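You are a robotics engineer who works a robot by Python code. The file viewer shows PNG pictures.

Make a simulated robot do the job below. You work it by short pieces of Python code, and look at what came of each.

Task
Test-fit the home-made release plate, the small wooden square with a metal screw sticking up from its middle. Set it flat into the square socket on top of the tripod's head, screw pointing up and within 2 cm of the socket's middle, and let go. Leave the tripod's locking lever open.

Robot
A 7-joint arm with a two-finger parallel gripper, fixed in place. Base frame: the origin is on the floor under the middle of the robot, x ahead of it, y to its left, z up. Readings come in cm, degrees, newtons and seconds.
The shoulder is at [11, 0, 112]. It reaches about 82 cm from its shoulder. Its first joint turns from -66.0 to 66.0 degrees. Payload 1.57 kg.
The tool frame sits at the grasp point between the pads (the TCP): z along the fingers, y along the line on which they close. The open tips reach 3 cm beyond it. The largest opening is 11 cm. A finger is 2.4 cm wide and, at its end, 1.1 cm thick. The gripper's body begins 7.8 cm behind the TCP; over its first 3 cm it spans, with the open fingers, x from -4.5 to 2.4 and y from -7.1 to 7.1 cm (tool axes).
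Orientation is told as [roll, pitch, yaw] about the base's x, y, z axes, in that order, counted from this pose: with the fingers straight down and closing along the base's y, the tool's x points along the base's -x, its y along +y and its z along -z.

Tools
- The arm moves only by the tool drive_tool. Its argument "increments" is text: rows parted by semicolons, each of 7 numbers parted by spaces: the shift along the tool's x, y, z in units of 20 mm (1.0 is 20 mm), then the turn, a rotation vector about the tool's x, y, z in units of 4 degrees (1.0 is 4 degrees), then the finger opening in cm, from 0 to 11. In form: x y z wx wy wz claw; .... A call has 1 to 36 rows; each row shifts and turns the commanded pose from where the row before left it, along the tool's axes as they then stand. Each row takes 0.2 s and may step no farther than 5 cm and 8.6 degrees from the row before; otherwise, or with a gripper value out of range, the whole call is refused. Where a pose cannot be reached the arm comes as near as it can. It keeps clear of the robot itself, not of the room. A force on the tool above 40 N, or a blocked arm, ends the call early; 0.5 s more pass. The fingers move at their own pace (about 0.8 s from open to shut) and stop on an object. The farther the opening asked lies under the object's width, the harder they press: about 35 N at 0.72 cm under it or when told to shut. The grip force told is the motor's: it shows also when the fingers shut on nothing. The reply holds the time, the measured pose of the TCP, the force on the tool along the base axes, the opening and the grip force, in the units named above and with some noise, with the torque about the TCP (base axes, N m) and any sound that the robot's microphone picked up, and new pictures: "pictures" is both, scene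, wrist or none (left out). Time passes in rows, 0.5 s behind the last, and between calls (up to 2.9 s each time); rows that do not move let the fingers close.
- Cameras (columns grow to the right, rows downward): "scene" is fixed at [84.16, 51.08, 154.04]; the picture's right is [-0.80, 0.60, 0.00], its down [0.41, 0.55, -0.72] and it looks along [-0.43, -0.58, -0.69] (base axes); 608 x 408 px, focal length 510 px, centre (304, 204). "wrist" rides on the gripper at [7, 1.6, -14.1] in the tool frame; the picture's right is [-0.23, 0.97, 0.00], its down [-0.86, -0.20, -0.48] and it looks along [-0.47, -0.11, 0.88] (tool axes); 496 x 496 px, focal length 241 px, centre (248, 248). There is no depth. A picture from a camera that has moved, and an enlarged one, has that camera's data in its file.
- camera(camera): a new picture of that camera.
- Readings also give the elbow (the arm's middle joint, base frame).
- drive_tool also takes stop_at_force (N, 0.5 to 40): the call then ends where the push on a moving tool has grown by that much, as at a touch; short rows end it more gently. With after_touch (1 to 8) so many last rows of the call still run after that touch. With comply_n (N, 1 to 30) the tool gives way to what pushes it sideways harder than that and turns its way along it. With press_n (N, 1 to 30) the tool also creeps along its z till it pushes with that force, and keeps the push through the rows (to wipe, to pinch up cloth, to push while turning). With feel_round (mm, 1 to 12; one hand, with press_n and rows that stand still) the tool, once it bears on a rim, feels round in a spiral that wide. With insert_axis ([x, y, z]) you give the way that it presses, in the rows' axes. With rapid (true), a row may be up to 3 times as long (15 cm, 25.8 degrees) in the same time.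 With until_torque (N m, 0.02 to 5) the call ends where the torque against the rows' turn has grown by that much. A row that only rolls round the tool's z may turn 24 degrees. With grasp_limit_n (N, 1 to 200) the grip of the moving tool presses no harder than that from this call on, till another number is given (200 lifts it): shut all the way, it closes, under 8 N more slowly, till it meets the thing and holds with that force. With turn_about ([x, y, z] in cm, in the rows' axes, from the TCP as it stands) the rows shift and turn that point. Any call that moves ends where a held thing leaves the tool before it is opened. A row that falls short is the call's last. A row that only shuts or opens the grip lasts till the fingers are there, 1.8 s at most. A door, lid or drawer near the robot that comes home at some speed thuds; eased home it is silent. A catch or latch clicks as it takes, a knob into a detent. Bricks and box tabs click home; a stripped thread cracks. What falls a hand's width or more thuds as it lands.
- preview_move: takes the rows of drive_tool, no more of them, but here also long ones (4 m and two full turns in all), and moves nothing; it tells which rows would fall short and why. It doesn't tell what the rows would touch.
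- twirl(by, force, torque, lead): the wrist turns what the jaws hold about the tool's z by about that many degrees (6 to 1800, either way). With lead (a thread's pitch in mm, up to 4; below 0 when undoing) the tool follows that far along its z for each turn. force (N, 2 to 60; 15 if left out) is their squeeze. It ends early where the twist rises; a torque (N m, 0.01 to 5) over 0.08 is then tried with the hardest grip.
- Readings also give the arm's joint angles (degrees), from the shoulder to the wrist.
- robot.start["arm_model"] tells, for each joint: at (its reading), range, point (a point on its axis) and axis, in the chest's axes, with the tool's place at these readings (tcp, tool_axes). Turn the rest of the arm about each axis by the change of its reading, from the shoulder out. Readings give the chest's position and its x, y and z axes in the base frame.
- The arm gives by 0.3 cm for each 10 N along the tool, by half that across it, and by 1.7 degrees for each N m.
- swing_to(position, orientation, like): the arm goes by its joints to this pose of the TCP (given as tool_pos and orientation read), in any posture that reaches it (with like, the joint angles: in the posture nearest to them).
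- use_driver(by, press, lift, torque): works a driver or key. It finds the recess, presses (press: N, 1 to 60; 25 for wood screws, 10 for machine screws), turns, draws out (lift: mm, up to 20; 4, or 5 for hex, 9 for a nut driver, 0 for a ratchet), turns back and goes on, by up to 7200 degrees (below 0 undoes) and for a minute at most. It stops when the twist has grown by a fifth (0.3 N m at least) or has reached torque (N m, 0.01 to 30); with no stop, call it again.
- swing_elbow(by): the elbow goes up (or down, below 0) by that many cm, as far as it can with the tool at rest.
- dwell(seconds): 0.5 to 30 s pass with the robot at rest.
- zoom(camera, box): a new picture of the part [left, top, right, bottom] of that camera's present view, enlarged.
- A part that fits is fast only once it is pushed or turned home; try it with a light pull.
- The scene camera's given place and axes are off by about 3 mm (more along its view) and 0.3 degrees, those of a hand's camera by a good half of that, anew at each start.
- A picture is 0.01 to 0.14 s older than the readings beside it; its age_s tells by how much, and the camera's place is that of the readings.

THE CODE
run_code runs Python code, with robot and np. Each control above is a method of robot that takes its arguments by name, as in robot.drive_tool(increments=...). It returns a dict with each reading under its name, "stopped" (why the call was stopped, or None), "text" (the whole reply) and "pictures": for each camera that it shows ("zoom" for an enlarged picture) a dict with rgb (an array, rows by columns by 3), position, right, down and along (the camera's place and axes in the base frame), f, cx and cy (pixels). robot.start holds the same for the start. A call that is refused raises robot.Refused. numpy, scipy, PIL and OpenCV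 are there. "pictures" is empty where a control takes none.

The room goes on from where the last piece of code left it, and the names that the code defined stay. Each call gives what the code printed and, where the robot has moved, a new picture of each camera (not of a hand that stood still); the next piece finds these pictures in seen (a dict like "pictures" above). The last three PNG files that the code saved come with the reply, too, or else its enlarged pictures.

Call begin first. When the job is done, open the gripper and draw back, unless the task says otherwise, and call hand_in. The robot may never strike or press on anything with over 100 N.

Request:
begin()

```text
The code runs in /workdir/runs/start0.
time: 0.0
tool_pos: [35.98, 7.79, 113.2]
orientation: [-0.1, 0.1, -0.1]
ft_force: [-0.9, -0.1, 0.2]
wrist_torque: [-0.01, 0.02, -0.01]
finger_gap: 10.99
gripper_force: 0.1
joint angles: [-26.0, 0.4, 1.4, 116.8, 0.0, 62.8, 27.4]
elbow: [13.64, 1.58, 145.52]
chest position: [11.03, 0.09, 112.01]
chest axes: [[1.0, 0.0, 0.0], [0.0, 1.0, 0.0], [0.0, 0.0, 1.0]]
at 0 s; pictures: scene, wrist
```

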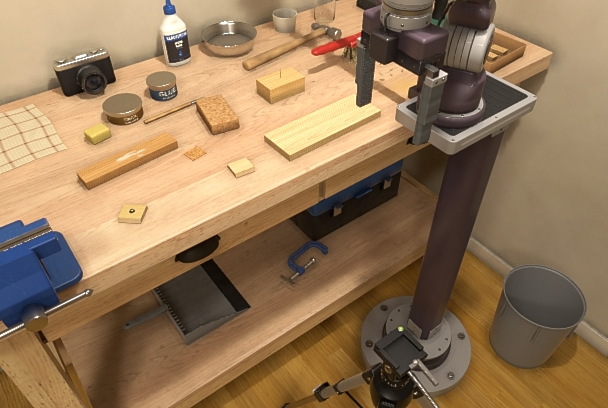

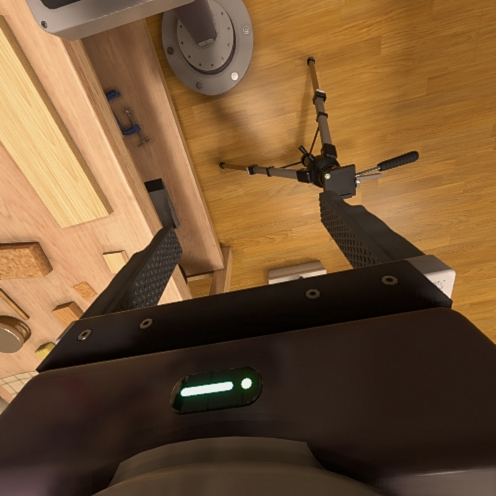

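```python
from PIL import Image
print(robot.start.keys())
print(robot.start['arm_model'])
for k,v in robot.start['pictures'].items():
    print(k,{a:b for a,b in v.items() if a!='rgb'})
def save(p,name): Image.fromarray(np.asarray(p['rgb']).astype(np.uint8)).save(name)
r=robot.zoom(camera='scene',box=[100,185,168,240]); print(r['text']); save(r['pictures']['zoom'],'a.png'); Z1=r['pictures']['zoom']
r=robot.zoom(camera='scene',box=[350,310,460,408]); save(r['pictures']['zoom'],'b.png'); Z2=r['pictures']['zoom']
r=robot.zoom(camera='wrist',box=[295,130,395,230]); save(r['pictures']['zoom'],'c.png'); Z3=r['pictures']['zoom']
for z in (Z1,Z2,Z3): print(z['rgb'].shape,{a:b for a,b in z.items() if a!='rgb'})
```

```text
dict_keys(['stopped', 'text', 'time', 'tool_pos', 'orientation', 'ft_force', 'wrist_torque', 'finger_gap', 'gripper_force', 'joint angles', 'elbow', 'chest position', 'chest axes', 'pictures', 'arm_model'])
{'at': [-26.02, 0.4, 1.42, 116.79, -0.01, 62.8, 27.45], 'range': [[-64.0, 64.0], [-84.0, 118.0], [-147.0, 147.0], [2.0, 147.0], [-164.0, 164.0], [-115.0, 115.0], [-172.0, 172.0]], 'point': [[0.0, 0.0, -11.4], [0.0, 0.0, 0.0], [0.06, 0.03, 10.09], [2.6, 1.34, 33.62], [9.85, 5.11, 32.45], [25.06, 7.78, 24.88], [25.06, 7.78, 18.48]], 'axis': [[0.0, 0.0, -1.0], [-0.4387, 0.8986, 0.0], [0.0063, 0.0031, 1.0], [-0.4609, 0.8875, 0.0002], [0.7893, 0.41, -0.457], [-0.461, 0.8874, 0.0], [0.0001, 0.0, -1.0]], 'slides': [False, False, False, False, False, False, False], 'tcp': [25.06, 7.78, 1.18], 'tool_axes': [[-1.0, -0.0001, -0.0001], [-0.0001, 1.0, 0.0], [0.0001, 0.0, -1.0]]}
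scene {'position': array([ 84.16,  51.08, 154.04]), 'right': array([-0.8018,  0.5976,  0.    ]), 'down': array([ 0.4134,  0.5547, -0.7221]), 'along': array([-0.4315, -0.579 , -0.6918]), 'f': 510.2, 'cx': 304.0, 'cy': 204.0, 'age_s': 0.035}
wrist {'position': array([ 29.1 ,   9.38, 127.25]), 'right': array([2.268e-01, 9.740e-01, 6.000e-04]), 'down': array([ 0.855 , -0.1995,  0.4787]), 'along': array([ 0.4664, -0.1081, -0.878 ]), 'f': 241.4, 'cx': 248.0, 'cy': 248.0, 'age_s': 0.043}
7.42 times; it has an f, cx and cy of its own
(408, 608, 3) {'position': array([ 84.16,  51.08, 154.04]), 'right': array([-0.8018,  0.5976,  0.    ]), 'down': array([ 0.4134,  0.5547, -0.7221]), 'along': array([-0.4315, -0.579 , -0.6918]), 'f': 3784.5, 'cx': 1565.1, 'cy': 140.9, 'age_s': 0.035}
(408, 608, 3) {'position': array([ 84.16,  51.08, 154.04]), 'right': array([-0.8018,  0.5976,  0.    ]), 'down': array([ 0.4134,  0.5547, -0.7221]), 'along': array([-0.4315, -0.579 , -0.6918]), 'f': 2124.0, 'cx': -116.5, 'cy': -441.3, 'age_s': 0.035}
(496, 496, 3) {'position': array([ 29.1 ,   9.38, 127.25]), 'right': array([2.268e-01, 9.740e-01, 6.000e-04]), 'down': array([ 0.855 , -0.1995,  0.4787]), 'along': array([ 0.4664, -0.1081, -0.878 ]), 'f': 1197.3, 'cx': -233.1, 'cy': 585.3, 'age_s': 0.043}
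at 0 s; pictures: a.png, b.png, c.png
```

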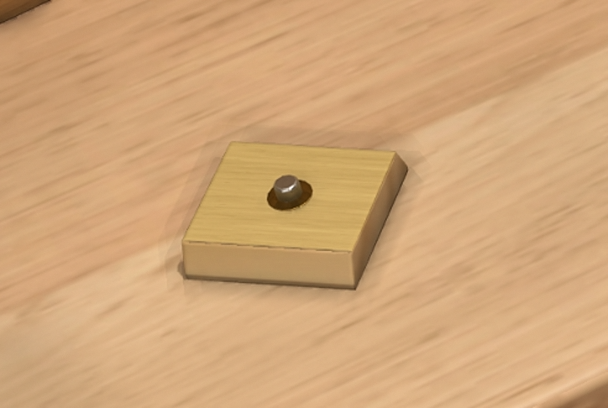

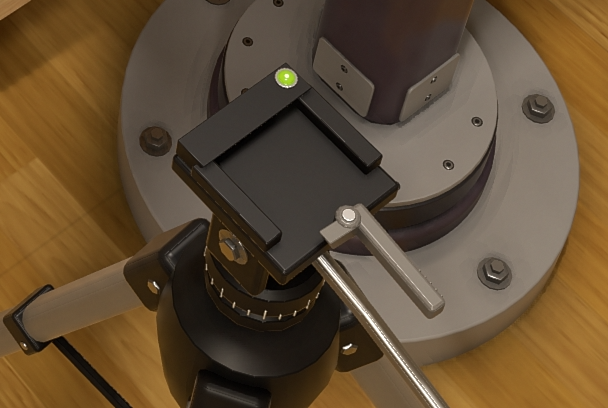

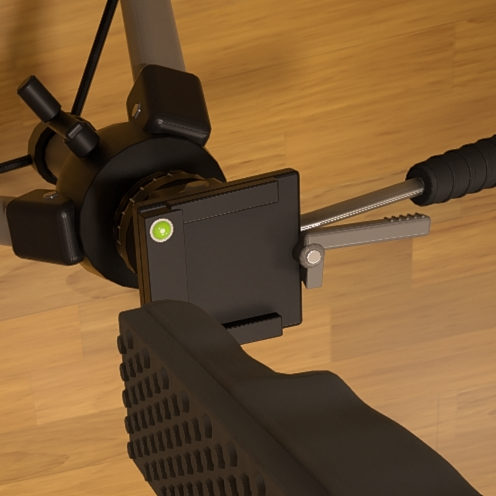

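```python
from scipy.spatial.transform import Rotation as Rot
import cv2
def ray(c,u,v):
    d=np.array(c['along'])+np.array(c['right'])*(u-c['cx'])/c['f']+np.array(c['down'])*(v-c['cy'])/c['f']
    return np.array(c['position'],float),d/np.linalg.norm(d)
def tri(*obs):
    A=np.zeros((3,3));b=np.zeros(3);rs=[]
    for c,u,v in obs:
        o,d=ray(c,u,v);M=np.eye(3)-np.outer(d,d);A+=M;b+=M@o;rs.append((o,M))
    p=np.linalg.solve(A,b)
    return p,[round(float(np.linalg.norm(M@(p-o))),3) for o,M in rs]
def onz(c,u,v,z):
    o,d=ray(c,u,v);return o+d*(z-o[2])/d[2]
def proj(c,p):
    q=np.array(p)-c['position'];w=q@c['along']
    return np.array([c['cx']+c['f']*(q@c['right'])/w,c['cy']+c['f']*(q@c['down'])/w])
np.set_printoptions(precision=2,suppress=True)
print('level',tri((Z2,286,77),(Z3,162,230)))
print('pivot',tri((Z2,348,215),(Z3,313,257)))
print('lever end',tri((Z2,436,305),(Z3,429,224)))
print('corner',tri((Z2,399,185),(Z3,298,171)))
for z in (80,85,90,95): print(z,onz(Z1,288,190,z))
```

```text
level (array([42.58, 22.4 , 79.05]), [0.176, 0.176])
pivot (array([45.01, 28.22, 79.02]), [0.201, 0.201])
lever end (array([44.86, 32.78, 78.75]), [0.136, 0.136])
corner (array([41.83, 28.16, 77.83]), [0.199, 0.199])
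80 [ 67.73 -30.59  80.  ]
85 [ 68.84 -25.08  85.  ]
90 [ 69.95 -19.56  90.  ]
95 [ 71.06 -14.05  95.  ]
at 0 s; pictures: none, as the robot has not moved
```

```python
R0=np.diag([-1.,1,-1])
def Rof(o): return Rot.from_euler('xyz',o,degrees=True).as_matrix()@R0
def oof(R): return Rot.from_matrix(R@R0.T).as_euler('xyz',degrees=True)
S={'r':robot.start,'g':11}
def cur(): 
    r=S['r'];return np.array(r['tool_pos'],float),Rof(r['orientation'])
def rows_to(p,R,g,step=2.5,astep=5,frm=None,n=None):
    p0,Ra=frm if frm is not None else cur()
    p=np.array(p,float)
    rv=Rot.from_matrix(Ra.T@R).as_rotvec()
    if n is None: n=max(1,int(np.ceil(max(np.linalg.norm(p-p0)/step,np.degrees(np.linalg.norm(rv))/astep))))
    out=[];Rc=Ra.copy()
    for i in range(n):
        d=Rc.T@((p-p0)/n)/2; w=np.degrees(rv)/n/4
        out.append(' '.join('%.4f'%x for x in (*d,*w))+' %.2f'%g)
        Rc=Rc@Rot.from_rotvec(rv/n).as_matrix()
    return out
def show(r):
    print('t',r['time'],'pos',r['tool_pos'],'ori',r['orientation'],'F',r['ft_force'],'T',r['wrist_torque'],'gap',r['finger_gap'],'gf',r['gripper_force'],'stopped',r['stopped'])
    print('  joints',r['joint angles'],'elbow',r['elbow'])
    for l in r['text'].split('\n'):
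        if not any(l.startswith(k) for k in ('time','tool_pos','orient','ft_force','wrist_t','finger_gap','gripper_f','joint ang','elbow','chest')): print('  >',l)
def drive(rows,**kw):
    r=robot.drive_tool(increments='; '.join(rows),**kw);S['r']=r;show(r);return r
def move(p,o,g=None,step=2.5,astep=5,**kw):
    if g is None:g=S['g']
    S['g']=g
    R=Rof(o) if np.ndim(o)==1 else o
    return drive(rows_to(p,R,g,step,astep),**kw)
def prev(p,o,g=11):
    R=Rof(o) if np.ndim(o)==1 else o
    r=robot.preview_move(increments='; '.join(rows_to(p,R,g,4.5,8)));print(r['text'])
def zoom(cam,box,name=None):
    z=robot.zoom(camera=cam,box=[int(x) for x in box])['pictures']['zoom']
    if name: save(z,name)
    return z
def zoomat(cam,p,half,name=None):
    c=robot.camera(camera=cam)['pictures'][cam];u,v=proj(c,p)
    hw=half*(608/408 if cam=='scene' else 1)
    H,W=c['rgb'].shape[:2]
    u=np.clip(u,hw,W-hw);v=np.clip(v,half,H-half)
    return zoom(cam,[u-hw,v-half,u+hw,v+half],name)
prev([50,24,92],[0,0,0])
move([50,24,92],[0,0,0])
T1=zoomat('wrist',[44.5,26.5,78.5],55,'a.png')
```

```text
every row is in reach
t 3.1 pos [50.05, 23.97, 92.04] ori [-0.2, 0.2, -0.1] F [-0.7, -0.2, -0.1] T [0.02, -0.01, -0.01] gap 10.99 gf 0.1 stopped None
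  joints [-34.6, 48.9, 4.6, 89.3, -5.2, 42.2, 41.5] elbow [33.38, 15.8, 132.17]
  > joints allow a turn about the tool's z of: [170.0, -260.0]
at 3 s; pictures: scene, wrist, a.png
```

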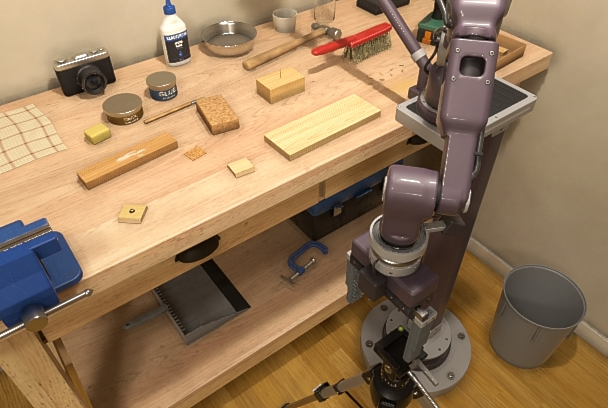

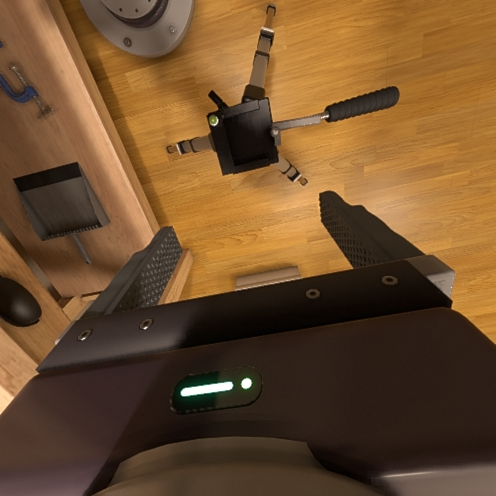

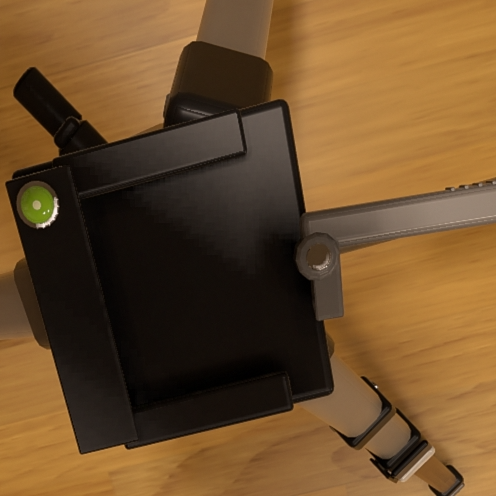

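```python
def bright(z,name,g=0.5,s=2):
    a=(np.asarray(z['rgb'])/255.)**g*255
    Image.fromarray(a.astype(np.uint8)).resize((a.shape[1]*s,a.shape[0]*s),Image.BICUBIC).save(name)
bright(T1,'a.png')
print(tri((Z2,286,77),(Z3,162,230),(T1,37,204)))
print(tri((Z2,348,215),(Z3,313,257),(T1,319,258)))
move([45,33,90],[-20,0,90],step=2,astep=7)
T2=zoomat('wrist',[45,25.5,78.5],55)
bright(T2,'b.png')
```

```text
(array([42.57, 22.31, 79.09]), [0.252, 0.122, 0.169])
(array([45.01, 28.14, 79.01]), [0.269, 0.145, 0.151])
t 6.5 pos [45.07, 33.15, 90.1] ori [-20.5, -0.3, 90.4] F [-0.1, -0.1, 0.0] T [-0.02, 0.0, -0.01] gap 10.99 gf 0.0 stopped None
  joints [-58.2, 48.0, -4.1, 111.0, -57.4, 16.2, 20.3] elbow [25.2, 22.68, 132.47]
  > joints allow a turn about the tool's z of: [170.0, -210.0]
at 7 s; pictures: scene, wrist, a.png, b.png
```

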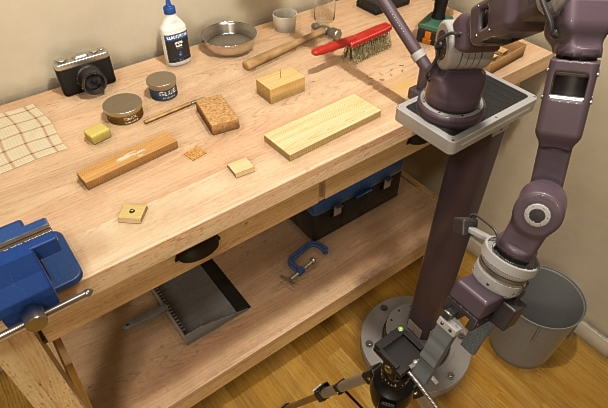

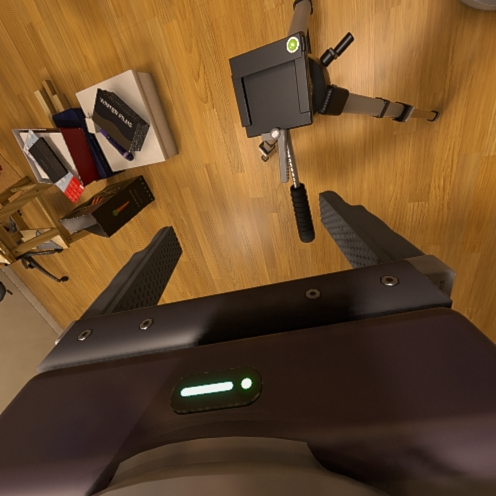

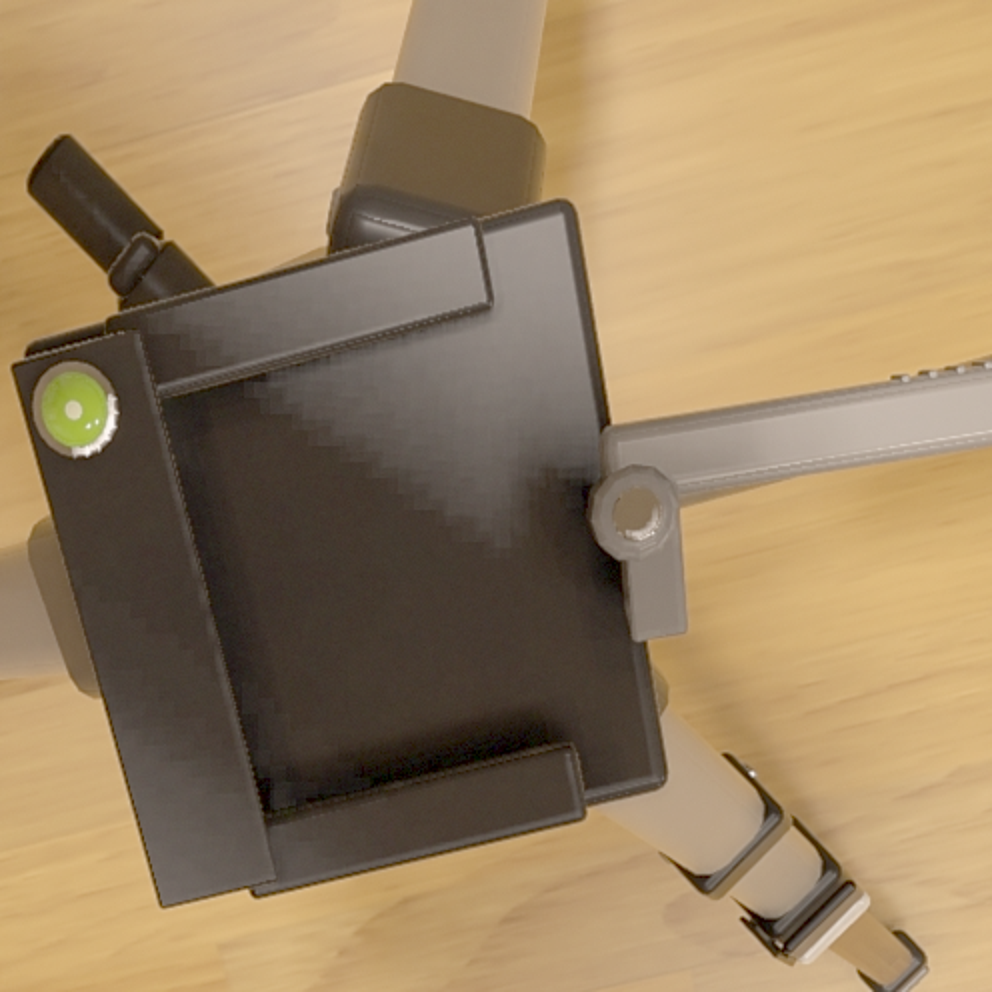

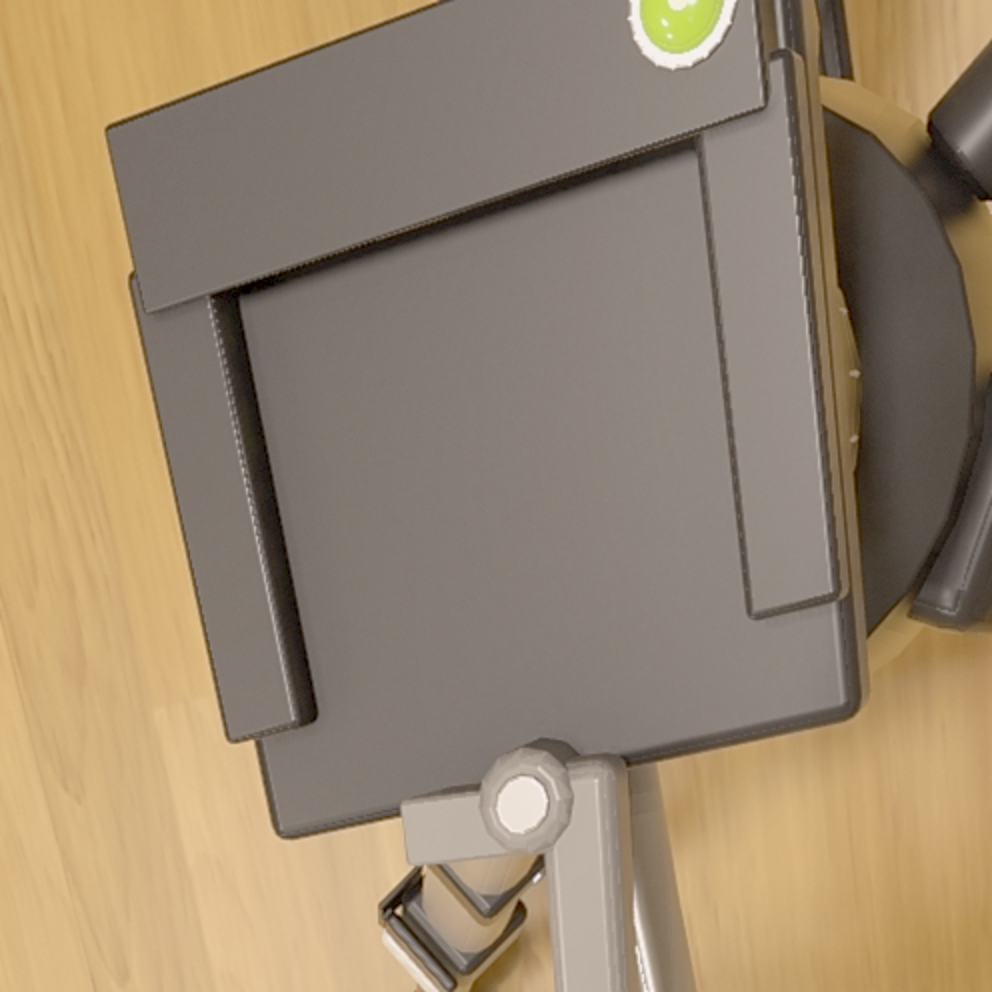

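```python
pts={'B':((137,332),(765,105)),'C':((274,880),(146,312)),'D':((162,907),(107,130)),
'r1in':((492,304),(750,615)),'r1out':((478,220),(838,597)),'r2in':((574,745),(297,724)),'r2out':((583,818),(228,741)),
'base1':((572,203),(852,708)),'base2':((664,779),(280,835)),'pivot':((638,515),(522,803)),'cam_tip':((634,640),(402,802))}
for k,(a,b) in pts.items(): print(k,tri((T1,a[0]/2,a[1]/2),(T2,b[0]/2,b[1]/2)))
print(T1['position'],T2['position'])
prev([45,33,90],[0,0,-90])
```

```text
B (array([42.04, 23.13, 79.37]), [0.084, 0.084])
C (array([47.89, 23.13, 79.43]), [0.088, 0.088])
D (array([47.89, 21.73, 79.43]), [0.074, 0.074])
r1in (array([42.64, 26.87, 79.27]), [0.067, 0.067])
r1out (array([41.85, 26.9 , 79.14]), [0.072, 0.072])
r2in (array([47.18, 26.87, 79.51]), [0.06, 0.06])
r2out (array([48.04, 26.86, 79.31]), [0.086, 0.086])
base1 (array([41.9 , 27.92, 78.55]), [0.047, 0.047])
base2 (array([47.94, 27.9 , 78.69]), [0.071, 0.071])
pivot (array([44.97, 28.01, 79.65]), [0.07, 0.07])
cam_tip (array([46.23, 27.76, 79.55]), [0.081, 0.081])
[ 43.07  25.63 106.14] [ 38.5   26.04 102.69]
every row is in reach
at 7 s; pictures: scene, wrist
```

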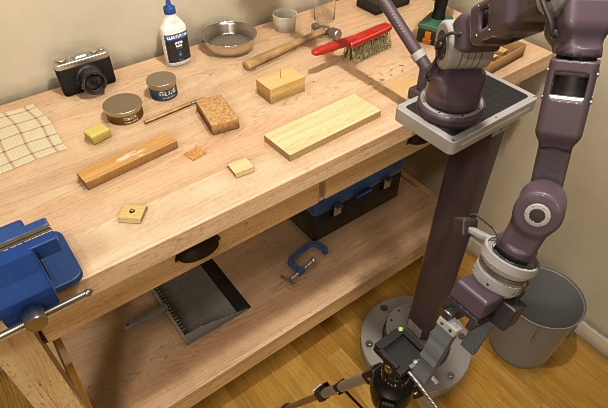

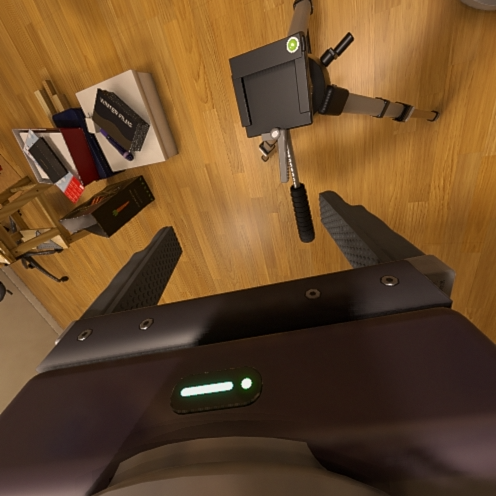

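```python
move([45,29,92],[0,0,0],step=2,astep=7)
move([45,29,88],[0,10,-90],step=2,astep=7)
T3=zoomat('wrist',[45,25,78.5],55)
bright(T3,'a.png')
print(T3['position'])
```

```text
t 9.8 pos [44.92, 28.9, 91.68] ori [0.2, 0.3, -0.2] F [-0.5, -0.5, -0.3] T [0.0, -0.01, -0.04] gap 10.99 gf 0.1 stopped None
  joints [-40.3, 47.5, 9.5, 94.5, -10.7, 39.1, 55.3] elbow [30.83, 17.85, 132.61]
  > joints allow a turn about the tool's z of: [150.0, -270.0]
t 12.8 pos [45.02, 29.0, 88.32] ori [0.1, 9.7, -90.0] F [-0.4, -0.4, 0.0] T [0.01, -0.03, -0.01] gap 10.99 gf 0.0 stopped None
  joints [-45.4, 51.0, -5.1, 95.5, 23.2, 28.7, 112.5] elbow [30.82, 19.83, 131.2]
  > joints allow a turn about the tool's z of: [80.0, -360.0]
[ 46.67  33.58 103.33]
at 13 s; pictures: scene, wrist, a.png
```

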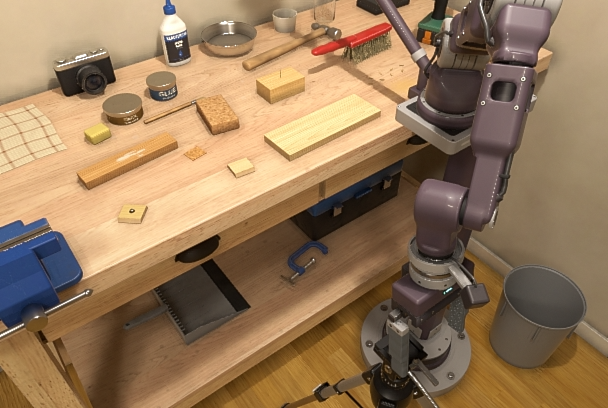

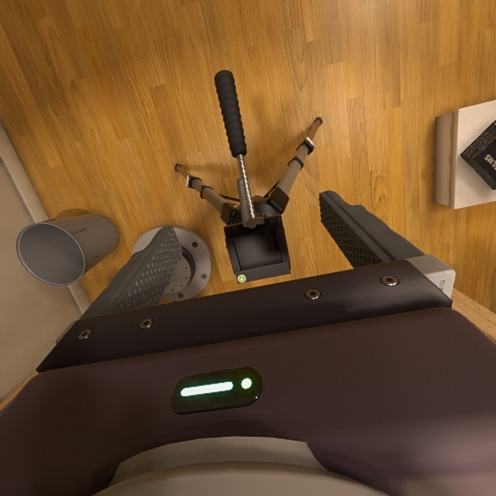

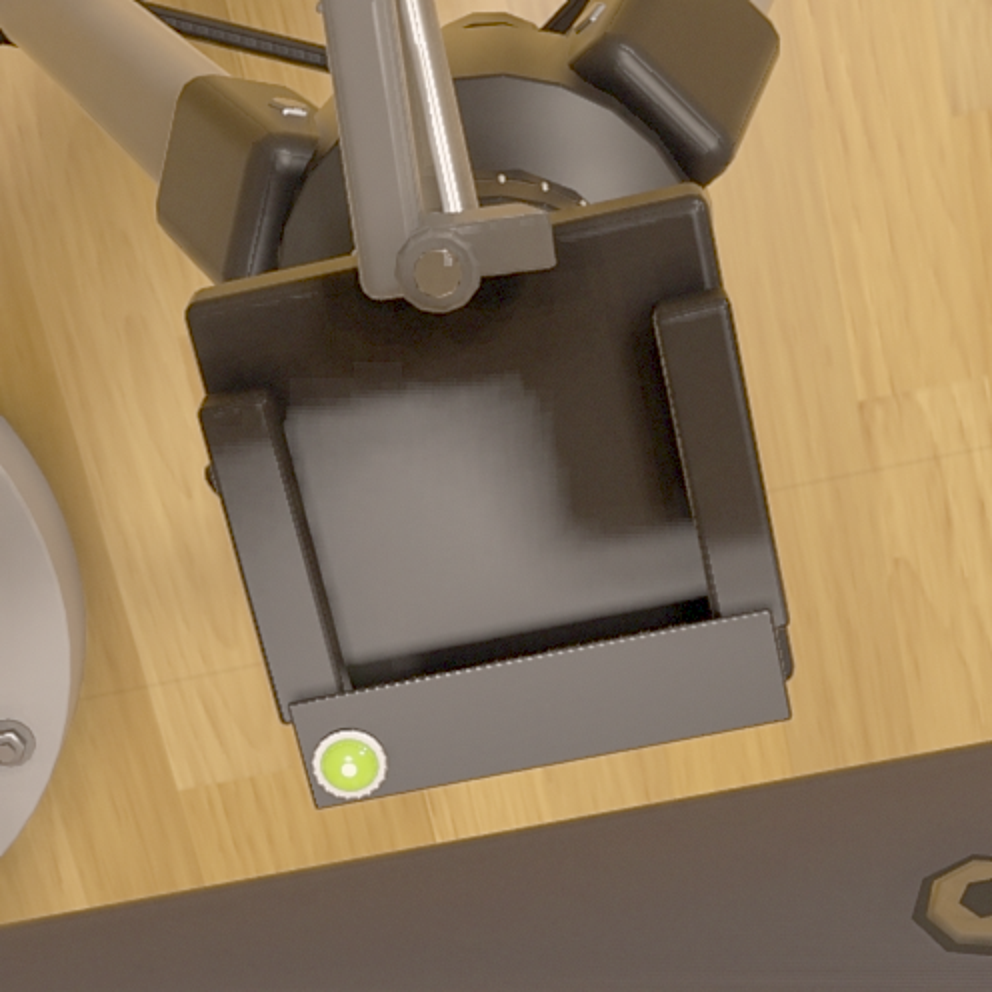

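```python
W3=seen['wrist']
W0=robot.start['pictures']['wrist']
print('handle end',tri((W3,224,76),(W0,413,156)))
pts3={'B':(289,704),'C':(771,611),'D':(790,717),'r1in':(267,404),'r2in':(657,318),'pivot':(436,273)}
for k,c in pts3.items():
    a,b=pts[k];print(k,tri((T1,a[0]/2,a[1]/2),(T2,b[0]/2,b[1]/2),(T3,c[0]/2,c[1]/2)))
prev([45,32,87],[0,-22,-90])
```

```text
handle end (array([45.11, 44.13, 69.43]), [0.205, 0.205])
B (array([42.02, 23.13, 79.11]), [0.115, 0.083, 0.097])
C (array([47.94, 23.13, 79.14]), [0.115, 0.086, 0.083])
D (array([47.94, 21.72, 79.16]), [0.103, 0.079, 0.091])
r1in (array([42.64, 26.9 , 79.  ]), [0.088, 0.064, 0.055])
r2in (array([47.29, 26.93, 79.03]), [0.095, 0.08, 0.08])
pivot (array([44.98, 28.07, 79.39]), [0.106, 0.071, 0.099])
every row is in reach
at 13 s; pictures: scene, wrist
```

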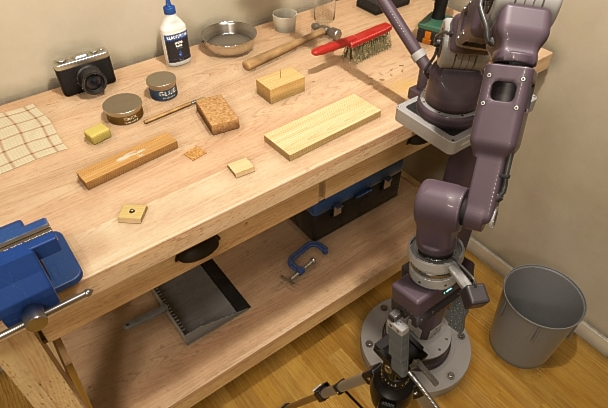

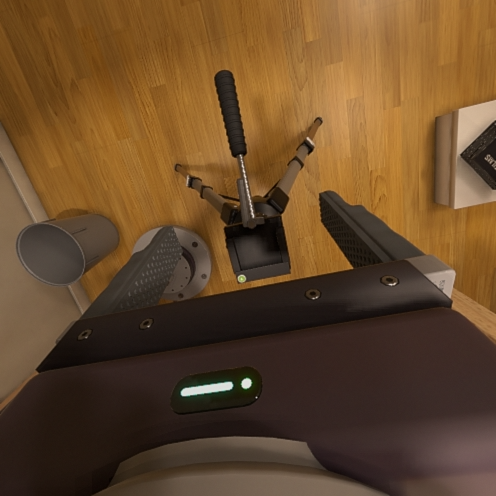

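```python
move([45,32,86],[0,-25,-90],step=2,astep=6)
T4=zoomat('wrist',[45,25,78.5],48)
bright(T4,'a.png',0.4)
print(T4['position'])
```

```text
t 14.4 pos [45.07, 32.07, 86.11] ori [0.0, -24.9, -90.1] F [0.4, -1.0, -0.7] T [0.02, 0.0, 0.0] gap 10.99 gf 0.0 stopped None
  joints [-59.4, 72.8, -8.9, 56.1, -5.7, 72.2, 148.0] elbow [28.2, 28.06, 119.26]
  > joints allow a turn about the tool's z of: [30.0, -350.0]
[46.63 44.38 95.84]
at 14 s; pictures: scene, wrist, a.png
```

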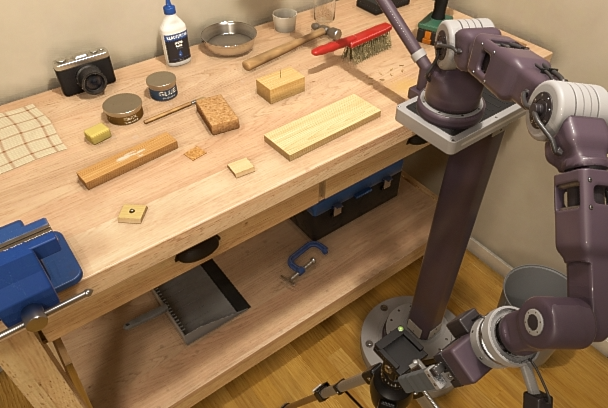

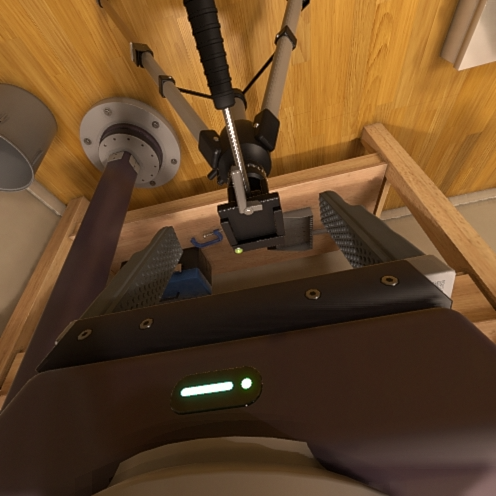

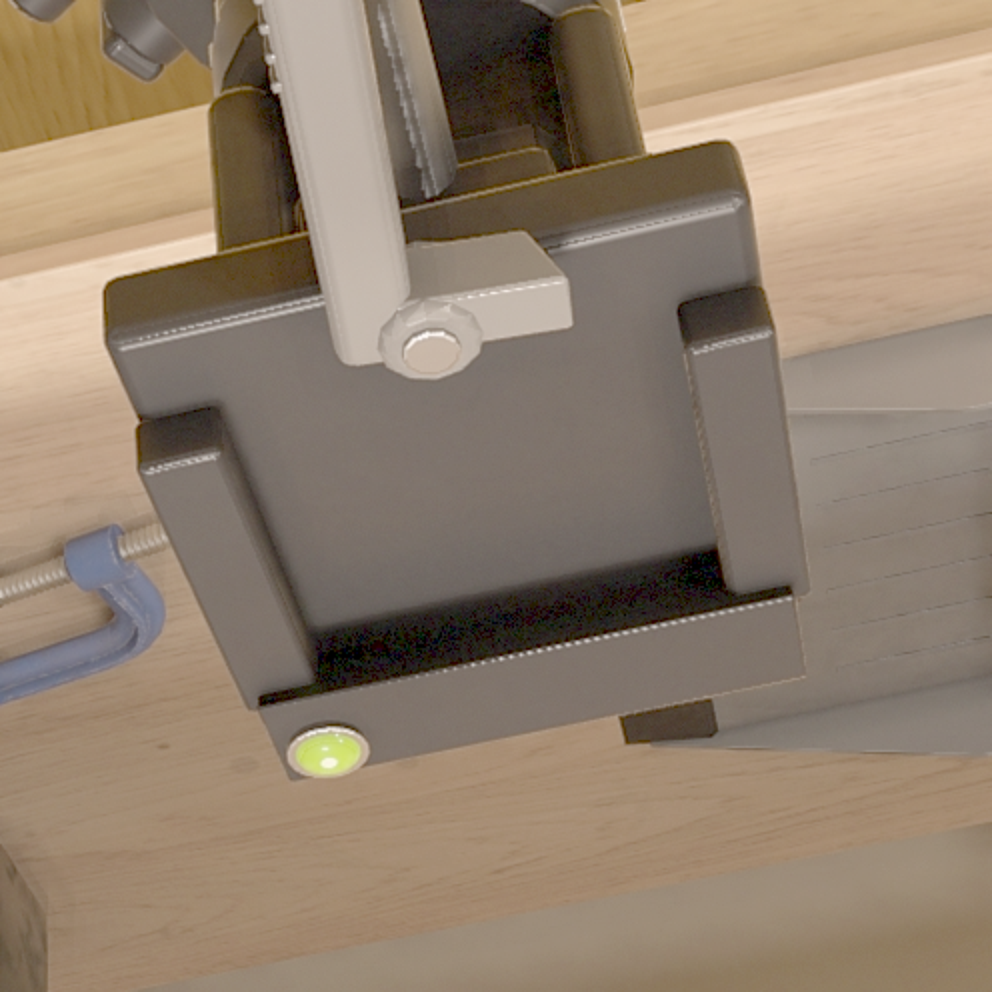

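```python
pts4={'B':(258,708),'C':(795,597),'D':(805,677),'r1in':(219,457),'r2in':(692,350),'pivot':(432,352)}
for k,d in pts4.items():
    a,b=pts[k];c=pts3[k];print(k,tri((T1,a[0]/2,a[1]/2),(T2,b[0]/2,b[1]/2),(T3,c[0]/2,c[1]/2),(T4,d[0]/2,d[1]/2)))
print('r2 bottom',tri((T2,316/2,718/2),(T4,680/2,307/2)))
print('base corner2',tri((T1,660/2,775/2),(T2,285/2,828/2),(T3,700/2,200/2),(T4,742/2,200/2)))
print('base corner1',tri((T1,568/2,207/2),(T2,846/2,705/2),(T3,195/2,308/2),(T4,120/2,345/2)))
move([45,29,96],[0,0,-60],step=2,astep=6)
move([48,10,108],[0,0,0],step=3,astep=6)
prev([62,-18,106],[0,-15,0])
```

```text
B (array([41.99, 23.14, 79.12]), [0.127, 0.106, 0.074, 0.099])
C (array([47.92, 23.14, 79.14]), [0.119, 0.104, 0.066, 0.077])
D (array([47.9 , 21.73, 79.18]), [0.11, 0.099, 0.074, 0.086])
r1in (array([42.61, 26.91, 78.94]), [0.092, 0.093, 0.026, 0.091])
r2in (array([47.29, 26.93, 78.94]), [0.088, 0.114, 0.057, 0.061])
pivot (array([44.96, 28.07, 79.35]), [0.114, 0.102, 0.073, 0.088])
r2 bottom (array([47.29, 26.99, 78.41]), [0.088, 0.088])
base corner2 (array([48.02, 27.94, 78.1 ]), [0.106, 0.077, 0.09, 0.048])
base corner1 (array([41.92, 27.96, 78.15]), [0.105, 0.085, 0.106, 0.064])
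t 16.2 pos [45.02, 29.18, 95.96] ori [0.1, 0.1, -59.6] F [-0.2, 0.1, 0.3] T [0.01, 0.01, -0.03] gap 10.99 gf 0.1 stopped None
  joints [-43.2, 42.8, 5.5, 91.9, -5.2, 45.3, 110.5] elbow [28.68, 16.93, 135.01]
  > joints allow a turn about the tool's z of: [90.0, -330.0]
t 18.8 pos [47.85, 10.02, 108.06] ori [-0.1, 0.2, -0.2] F [-0.5, -0.4, -0.2] T [-0.01, -0.02, -0.02] gap 10.99 gf 0.0 stopped None
  joints [-5.7, 23.1, 22.8, 99.7, -10.2, 59.4, 32.4] elbow [26.52, 2.55, 141.74]
  > joints allow a turn about the tool's z of: [200.0, -260.0]
every row is in reach
at 19 s; pictures: scene, wrist
```

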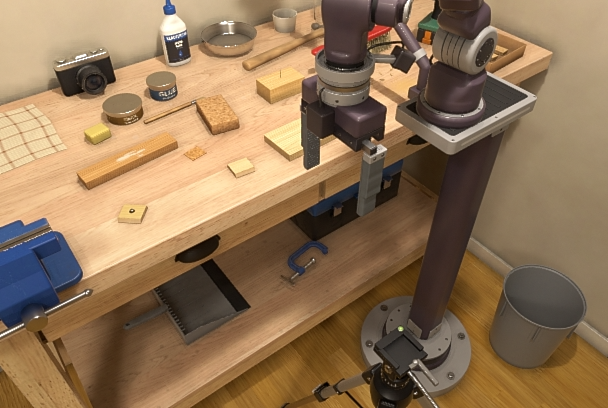

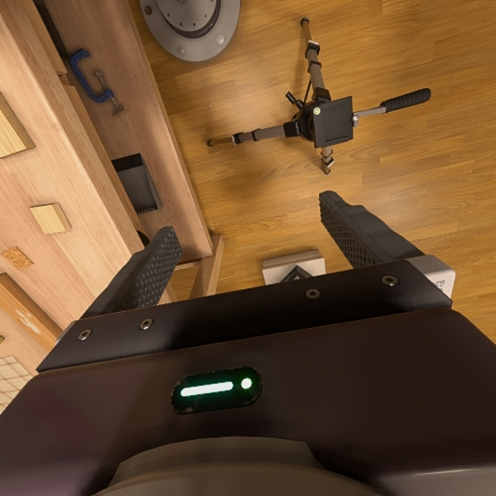

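```python
p,e=tri((seen['wrist'],48,218),(seen['scene'],241,166));print(p,e)
print(onz(Z1,288,195,p[2]))
```

```text
[ 46.81 -20.39  88.5 ] [0.112, 0.112]
[ 69.69 -21.05  88.5 ]
at 19 s; pictures: none, as the robot has not moved
```

```python
move([66,-20,102],[0,-20,0],step=3,astep=6)
P1=zoomat('wrist',[69.7,-21,88.3],42)
bright(P1,'a.png',0.9)
print(P1['position'])
```

```text
t 21.7 pos [66.19, -20.4, 101.79] ori [0.0, -19.9, 0.1] F [-0.6, 0.3, 0.6] T [-0.04, 0.03, 0.0] gap 10.99 gf 0.1 stopped None
  joints [29.5, 50.2, 23.9, 66.9, -17.2, 46.9, -7.0] elbow [35.46, -12.51, 131.48]
  > joints allow a turn about the tool's z of: [210.0, -190.0]
[ 54.79 -18.78 112.77]
at 22 s; pictures: scene, wrist, a.png
```

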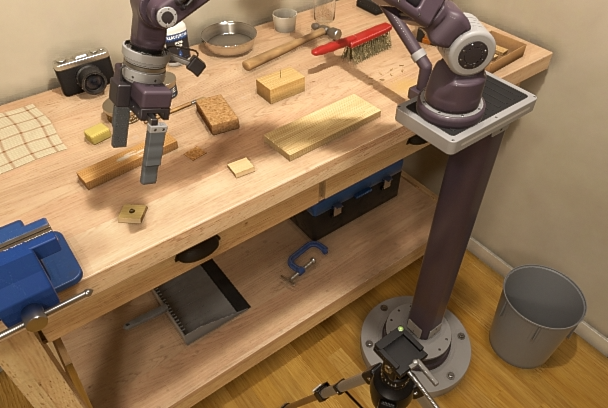

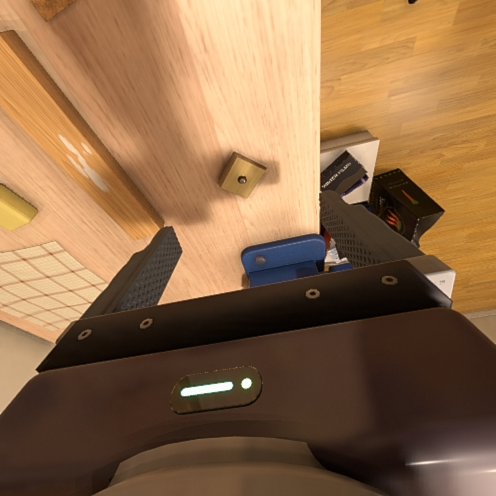

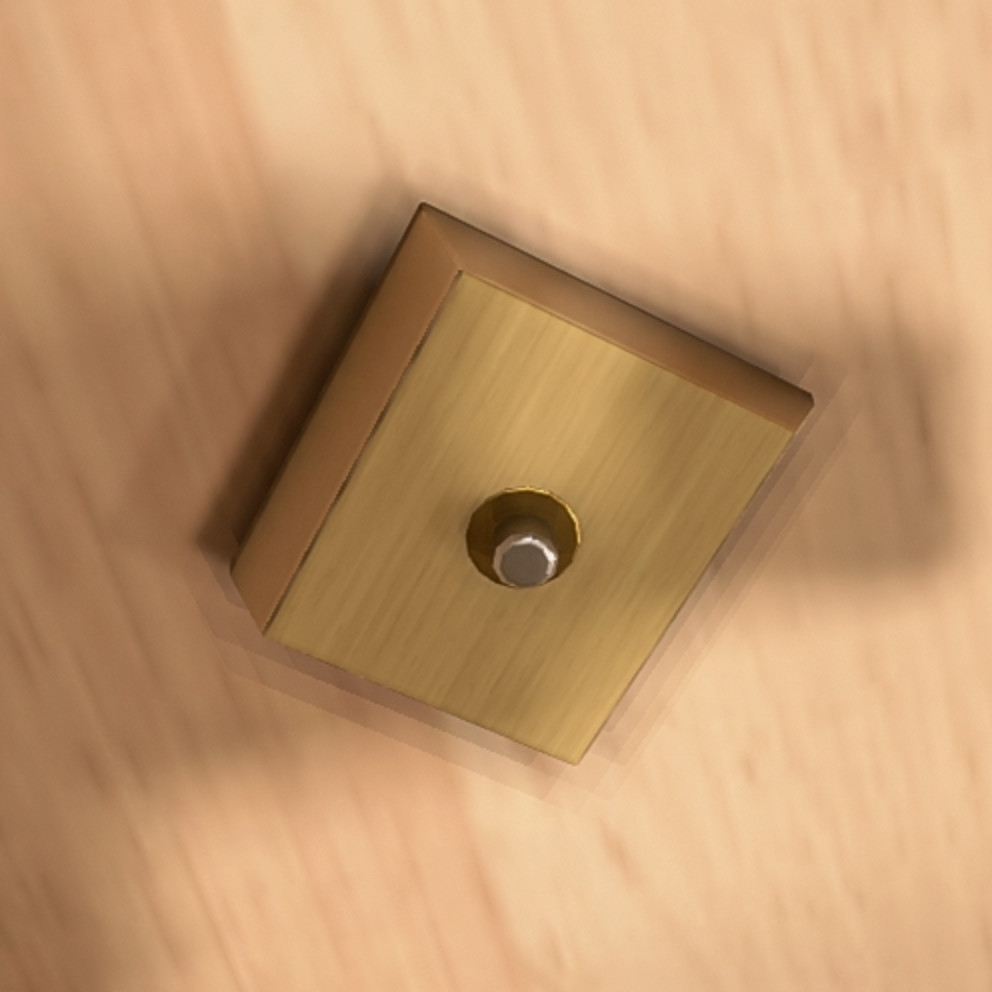

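```python
pp={'tW':((395,152),(460,270)),'tN':((352,252),(795,432)),'tE':((183,241),(578,764)),'tS':((232,142),(263,633)),'bW':((408,168),(423,203)),'bN':((356,289),(813,396)),'screw':((287,183),(525,561))}
for k,(a,b) in pp.items(): print(k,tri((Z1,*a),(P1,b[0]/2,b[1]/2)))
Rt=Rot.from_euler('y',-18,degrees=True).as_matrix()
move([67,-21,96],Rt@Rof([0,0,75]),step=2,astep=7)
P2=zoomat('wrist',[69.7,-21,88.3],42)
bright(P2,'a.png',0.9);print(P2['position'])
move([67,-21,96],Rt@Rof([0,0,0]),step=2,astep=7)
move([67,-21,96],Rt@Rof([0,0,-90]),step=2,astep=7)
P3=zoomat('wrist',[69.7,-21,88.3],42)
bright(P3,'b.png',0.9);print(P3['position'])
```

```text
tW (array([ 67.03, -20.74,  88.71]), [0.066, 0.066])
tN (array([ 69.34, -18.09,  88.74]), [0.084, 0.084])
tE (array([ 72.47, -20.87,  88.76]), [0.082, 0.082])
tS (array([ 70.14, -23.52,  88.72]), [0.081, 0.081])
bW (array([ 66.78, -20.98,  87.82]), [0.068, 0.068])
bN (array([ 69.57, -17.83,  87.81]), [0.086, 0.086])
screw (array([ 69.74, -20.81,  89.18]), [0.086, 0.086])
t 24.4 pos [66.73, -20.85, 96.05] ori [-17.6, -4.4, 75.7] F [0.1, 0.3, -0.8] T [-0.02, -0.01, 0.02] gap 10.99 gf 0.1 stopped None
  joints [35.9, 59.0, 37.8, 69.3, -38.1, 45.1, -69.8] elbow [35.97, -16.37, 127.53]
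  > joints allow a turn about the tool's z of: [280.0, -120.0]
[ 59.13 -27.12 108.46]
t 27.2 pos [67.18, -20.93, 96.06] ori [0.1, -18.0, 0.1] F [0.2, 0.9, -0.7] T [-0.02, -0.04, -0.01] gap 10.99 gf 0.0 stopped None
  joints [28.3, 58.0, 22.7, 63.2, -19.1, 44.8, -7.0] elbow [37.76, -13.34, 127.47]
  > joints allow a turn about the tool's z of: [210.0, -190.0]
t 30.2 pos [66.95, -21.08, 95.95] ori [18.0, 0.1, -90.4] F [0.1, 0.2, 0.2] T [0.01, 0.0, -0.04] gap 10.99 gf 0.1 stopped None
  joints [19.2, 58.0, 1.7, 58.2, 5.8, 46.9, 68.6] elbow [39.33, -10.01, 127.43]
  > joints allow a turn about the tool's z of: [120.0, -280.0]
[ 64.21 -14.12 109.98]
at 30 s; pictures: scene, wrist, a.png, b.png
```

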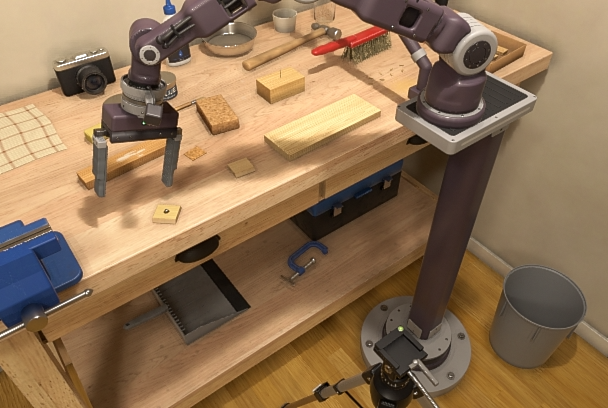

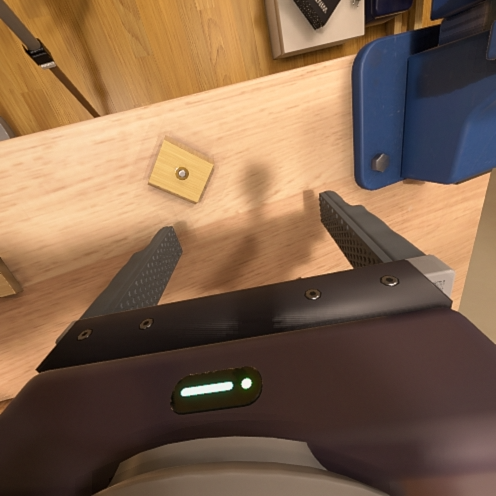

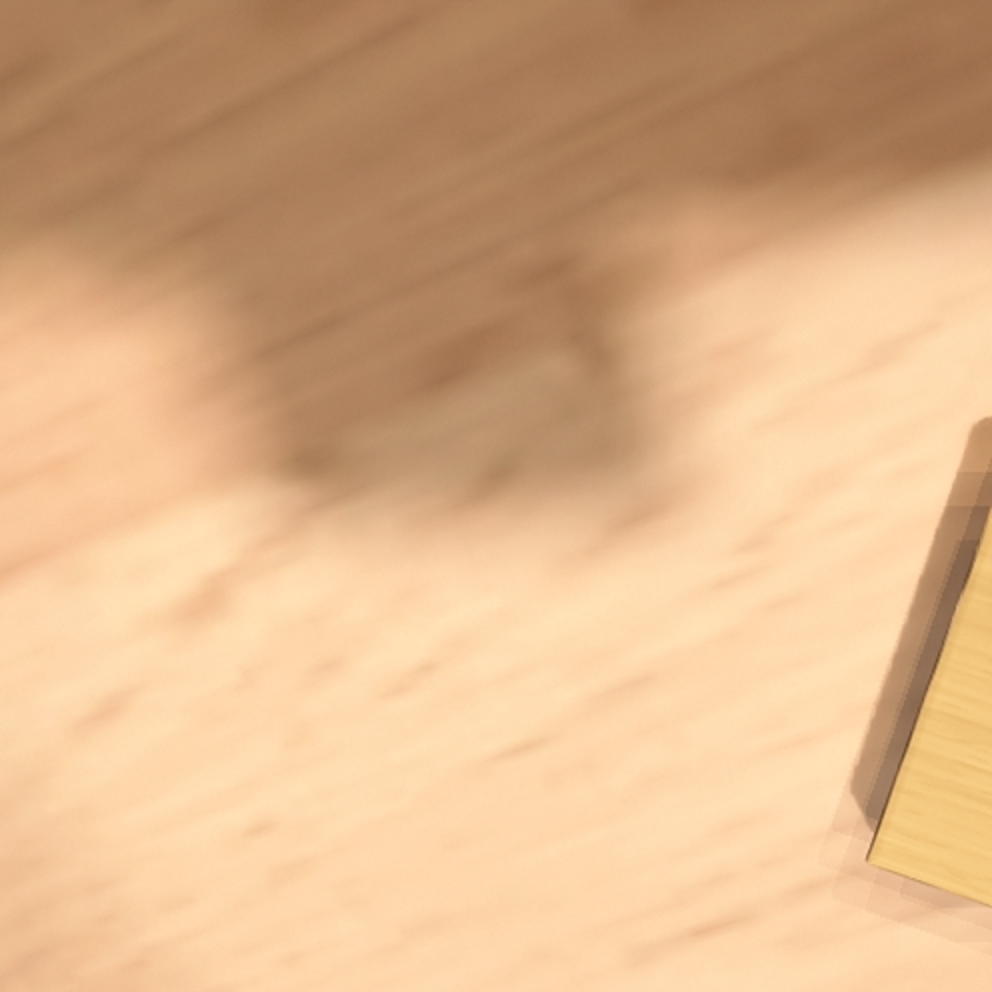

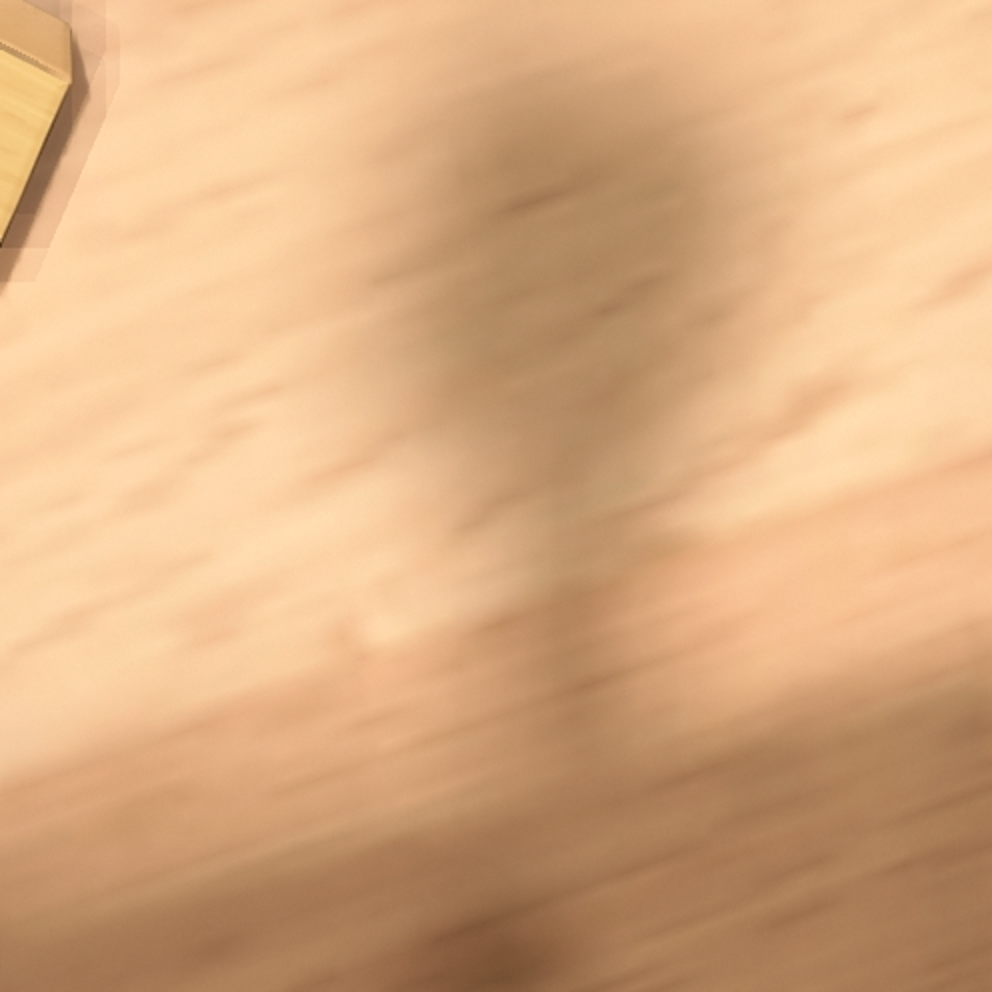

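```python
pc,e=tri((seen['wrist'],182,173),(seen['scene'],166,210));print(pc,e)
P3=zoomat('wrist',pc-[0,0,.5],42); bright(P3,'a.png',0.9)
r=robot.dwell(seconds=3);S['r']=r;show(r)
P3b=zoomat('wrist',pc-[0,0,.5],42)
print('diff',np.abs(P3['rgb'].astype(float)-P3b['rgb']).mean())
Z4=zoomat('scene',pc-[0,0,.5],30);bright(Z4,'b.png',0.9)
a=robot.start['pictures']['scene']['rgb'];b=robot.camera(camera='scene')['pictures']['scene']['rgb']
d=np.abs(a.astype(float)-b).clip(0,85)*3
Image.fromarray(d.astype(np.uint8)).resize((1216,816)).save('c.png')
```

```text
[ 64.63 -16.81  89.23] [0.127, 0.127]
t 33.2 pos [66.93, -21.11, 95.94] ori [17.9, 0.0, -90.2] F [-0.6, -0.6, 0.3] T [-0.02, 0.01, 0.0] gap 10.99 gf 0.0 stopped None
  joints [19.2, 58.0, 1.7, 58.2, 5.7, 46.8, 68.4] elbow [39.33, -10.01, 127.43]
  > mean force: [-0.08, -0.06, -0.07]
diff 5.6396318396635445
at 33 s; pictures: scene, wrist, a.png, b.png, c.png
```

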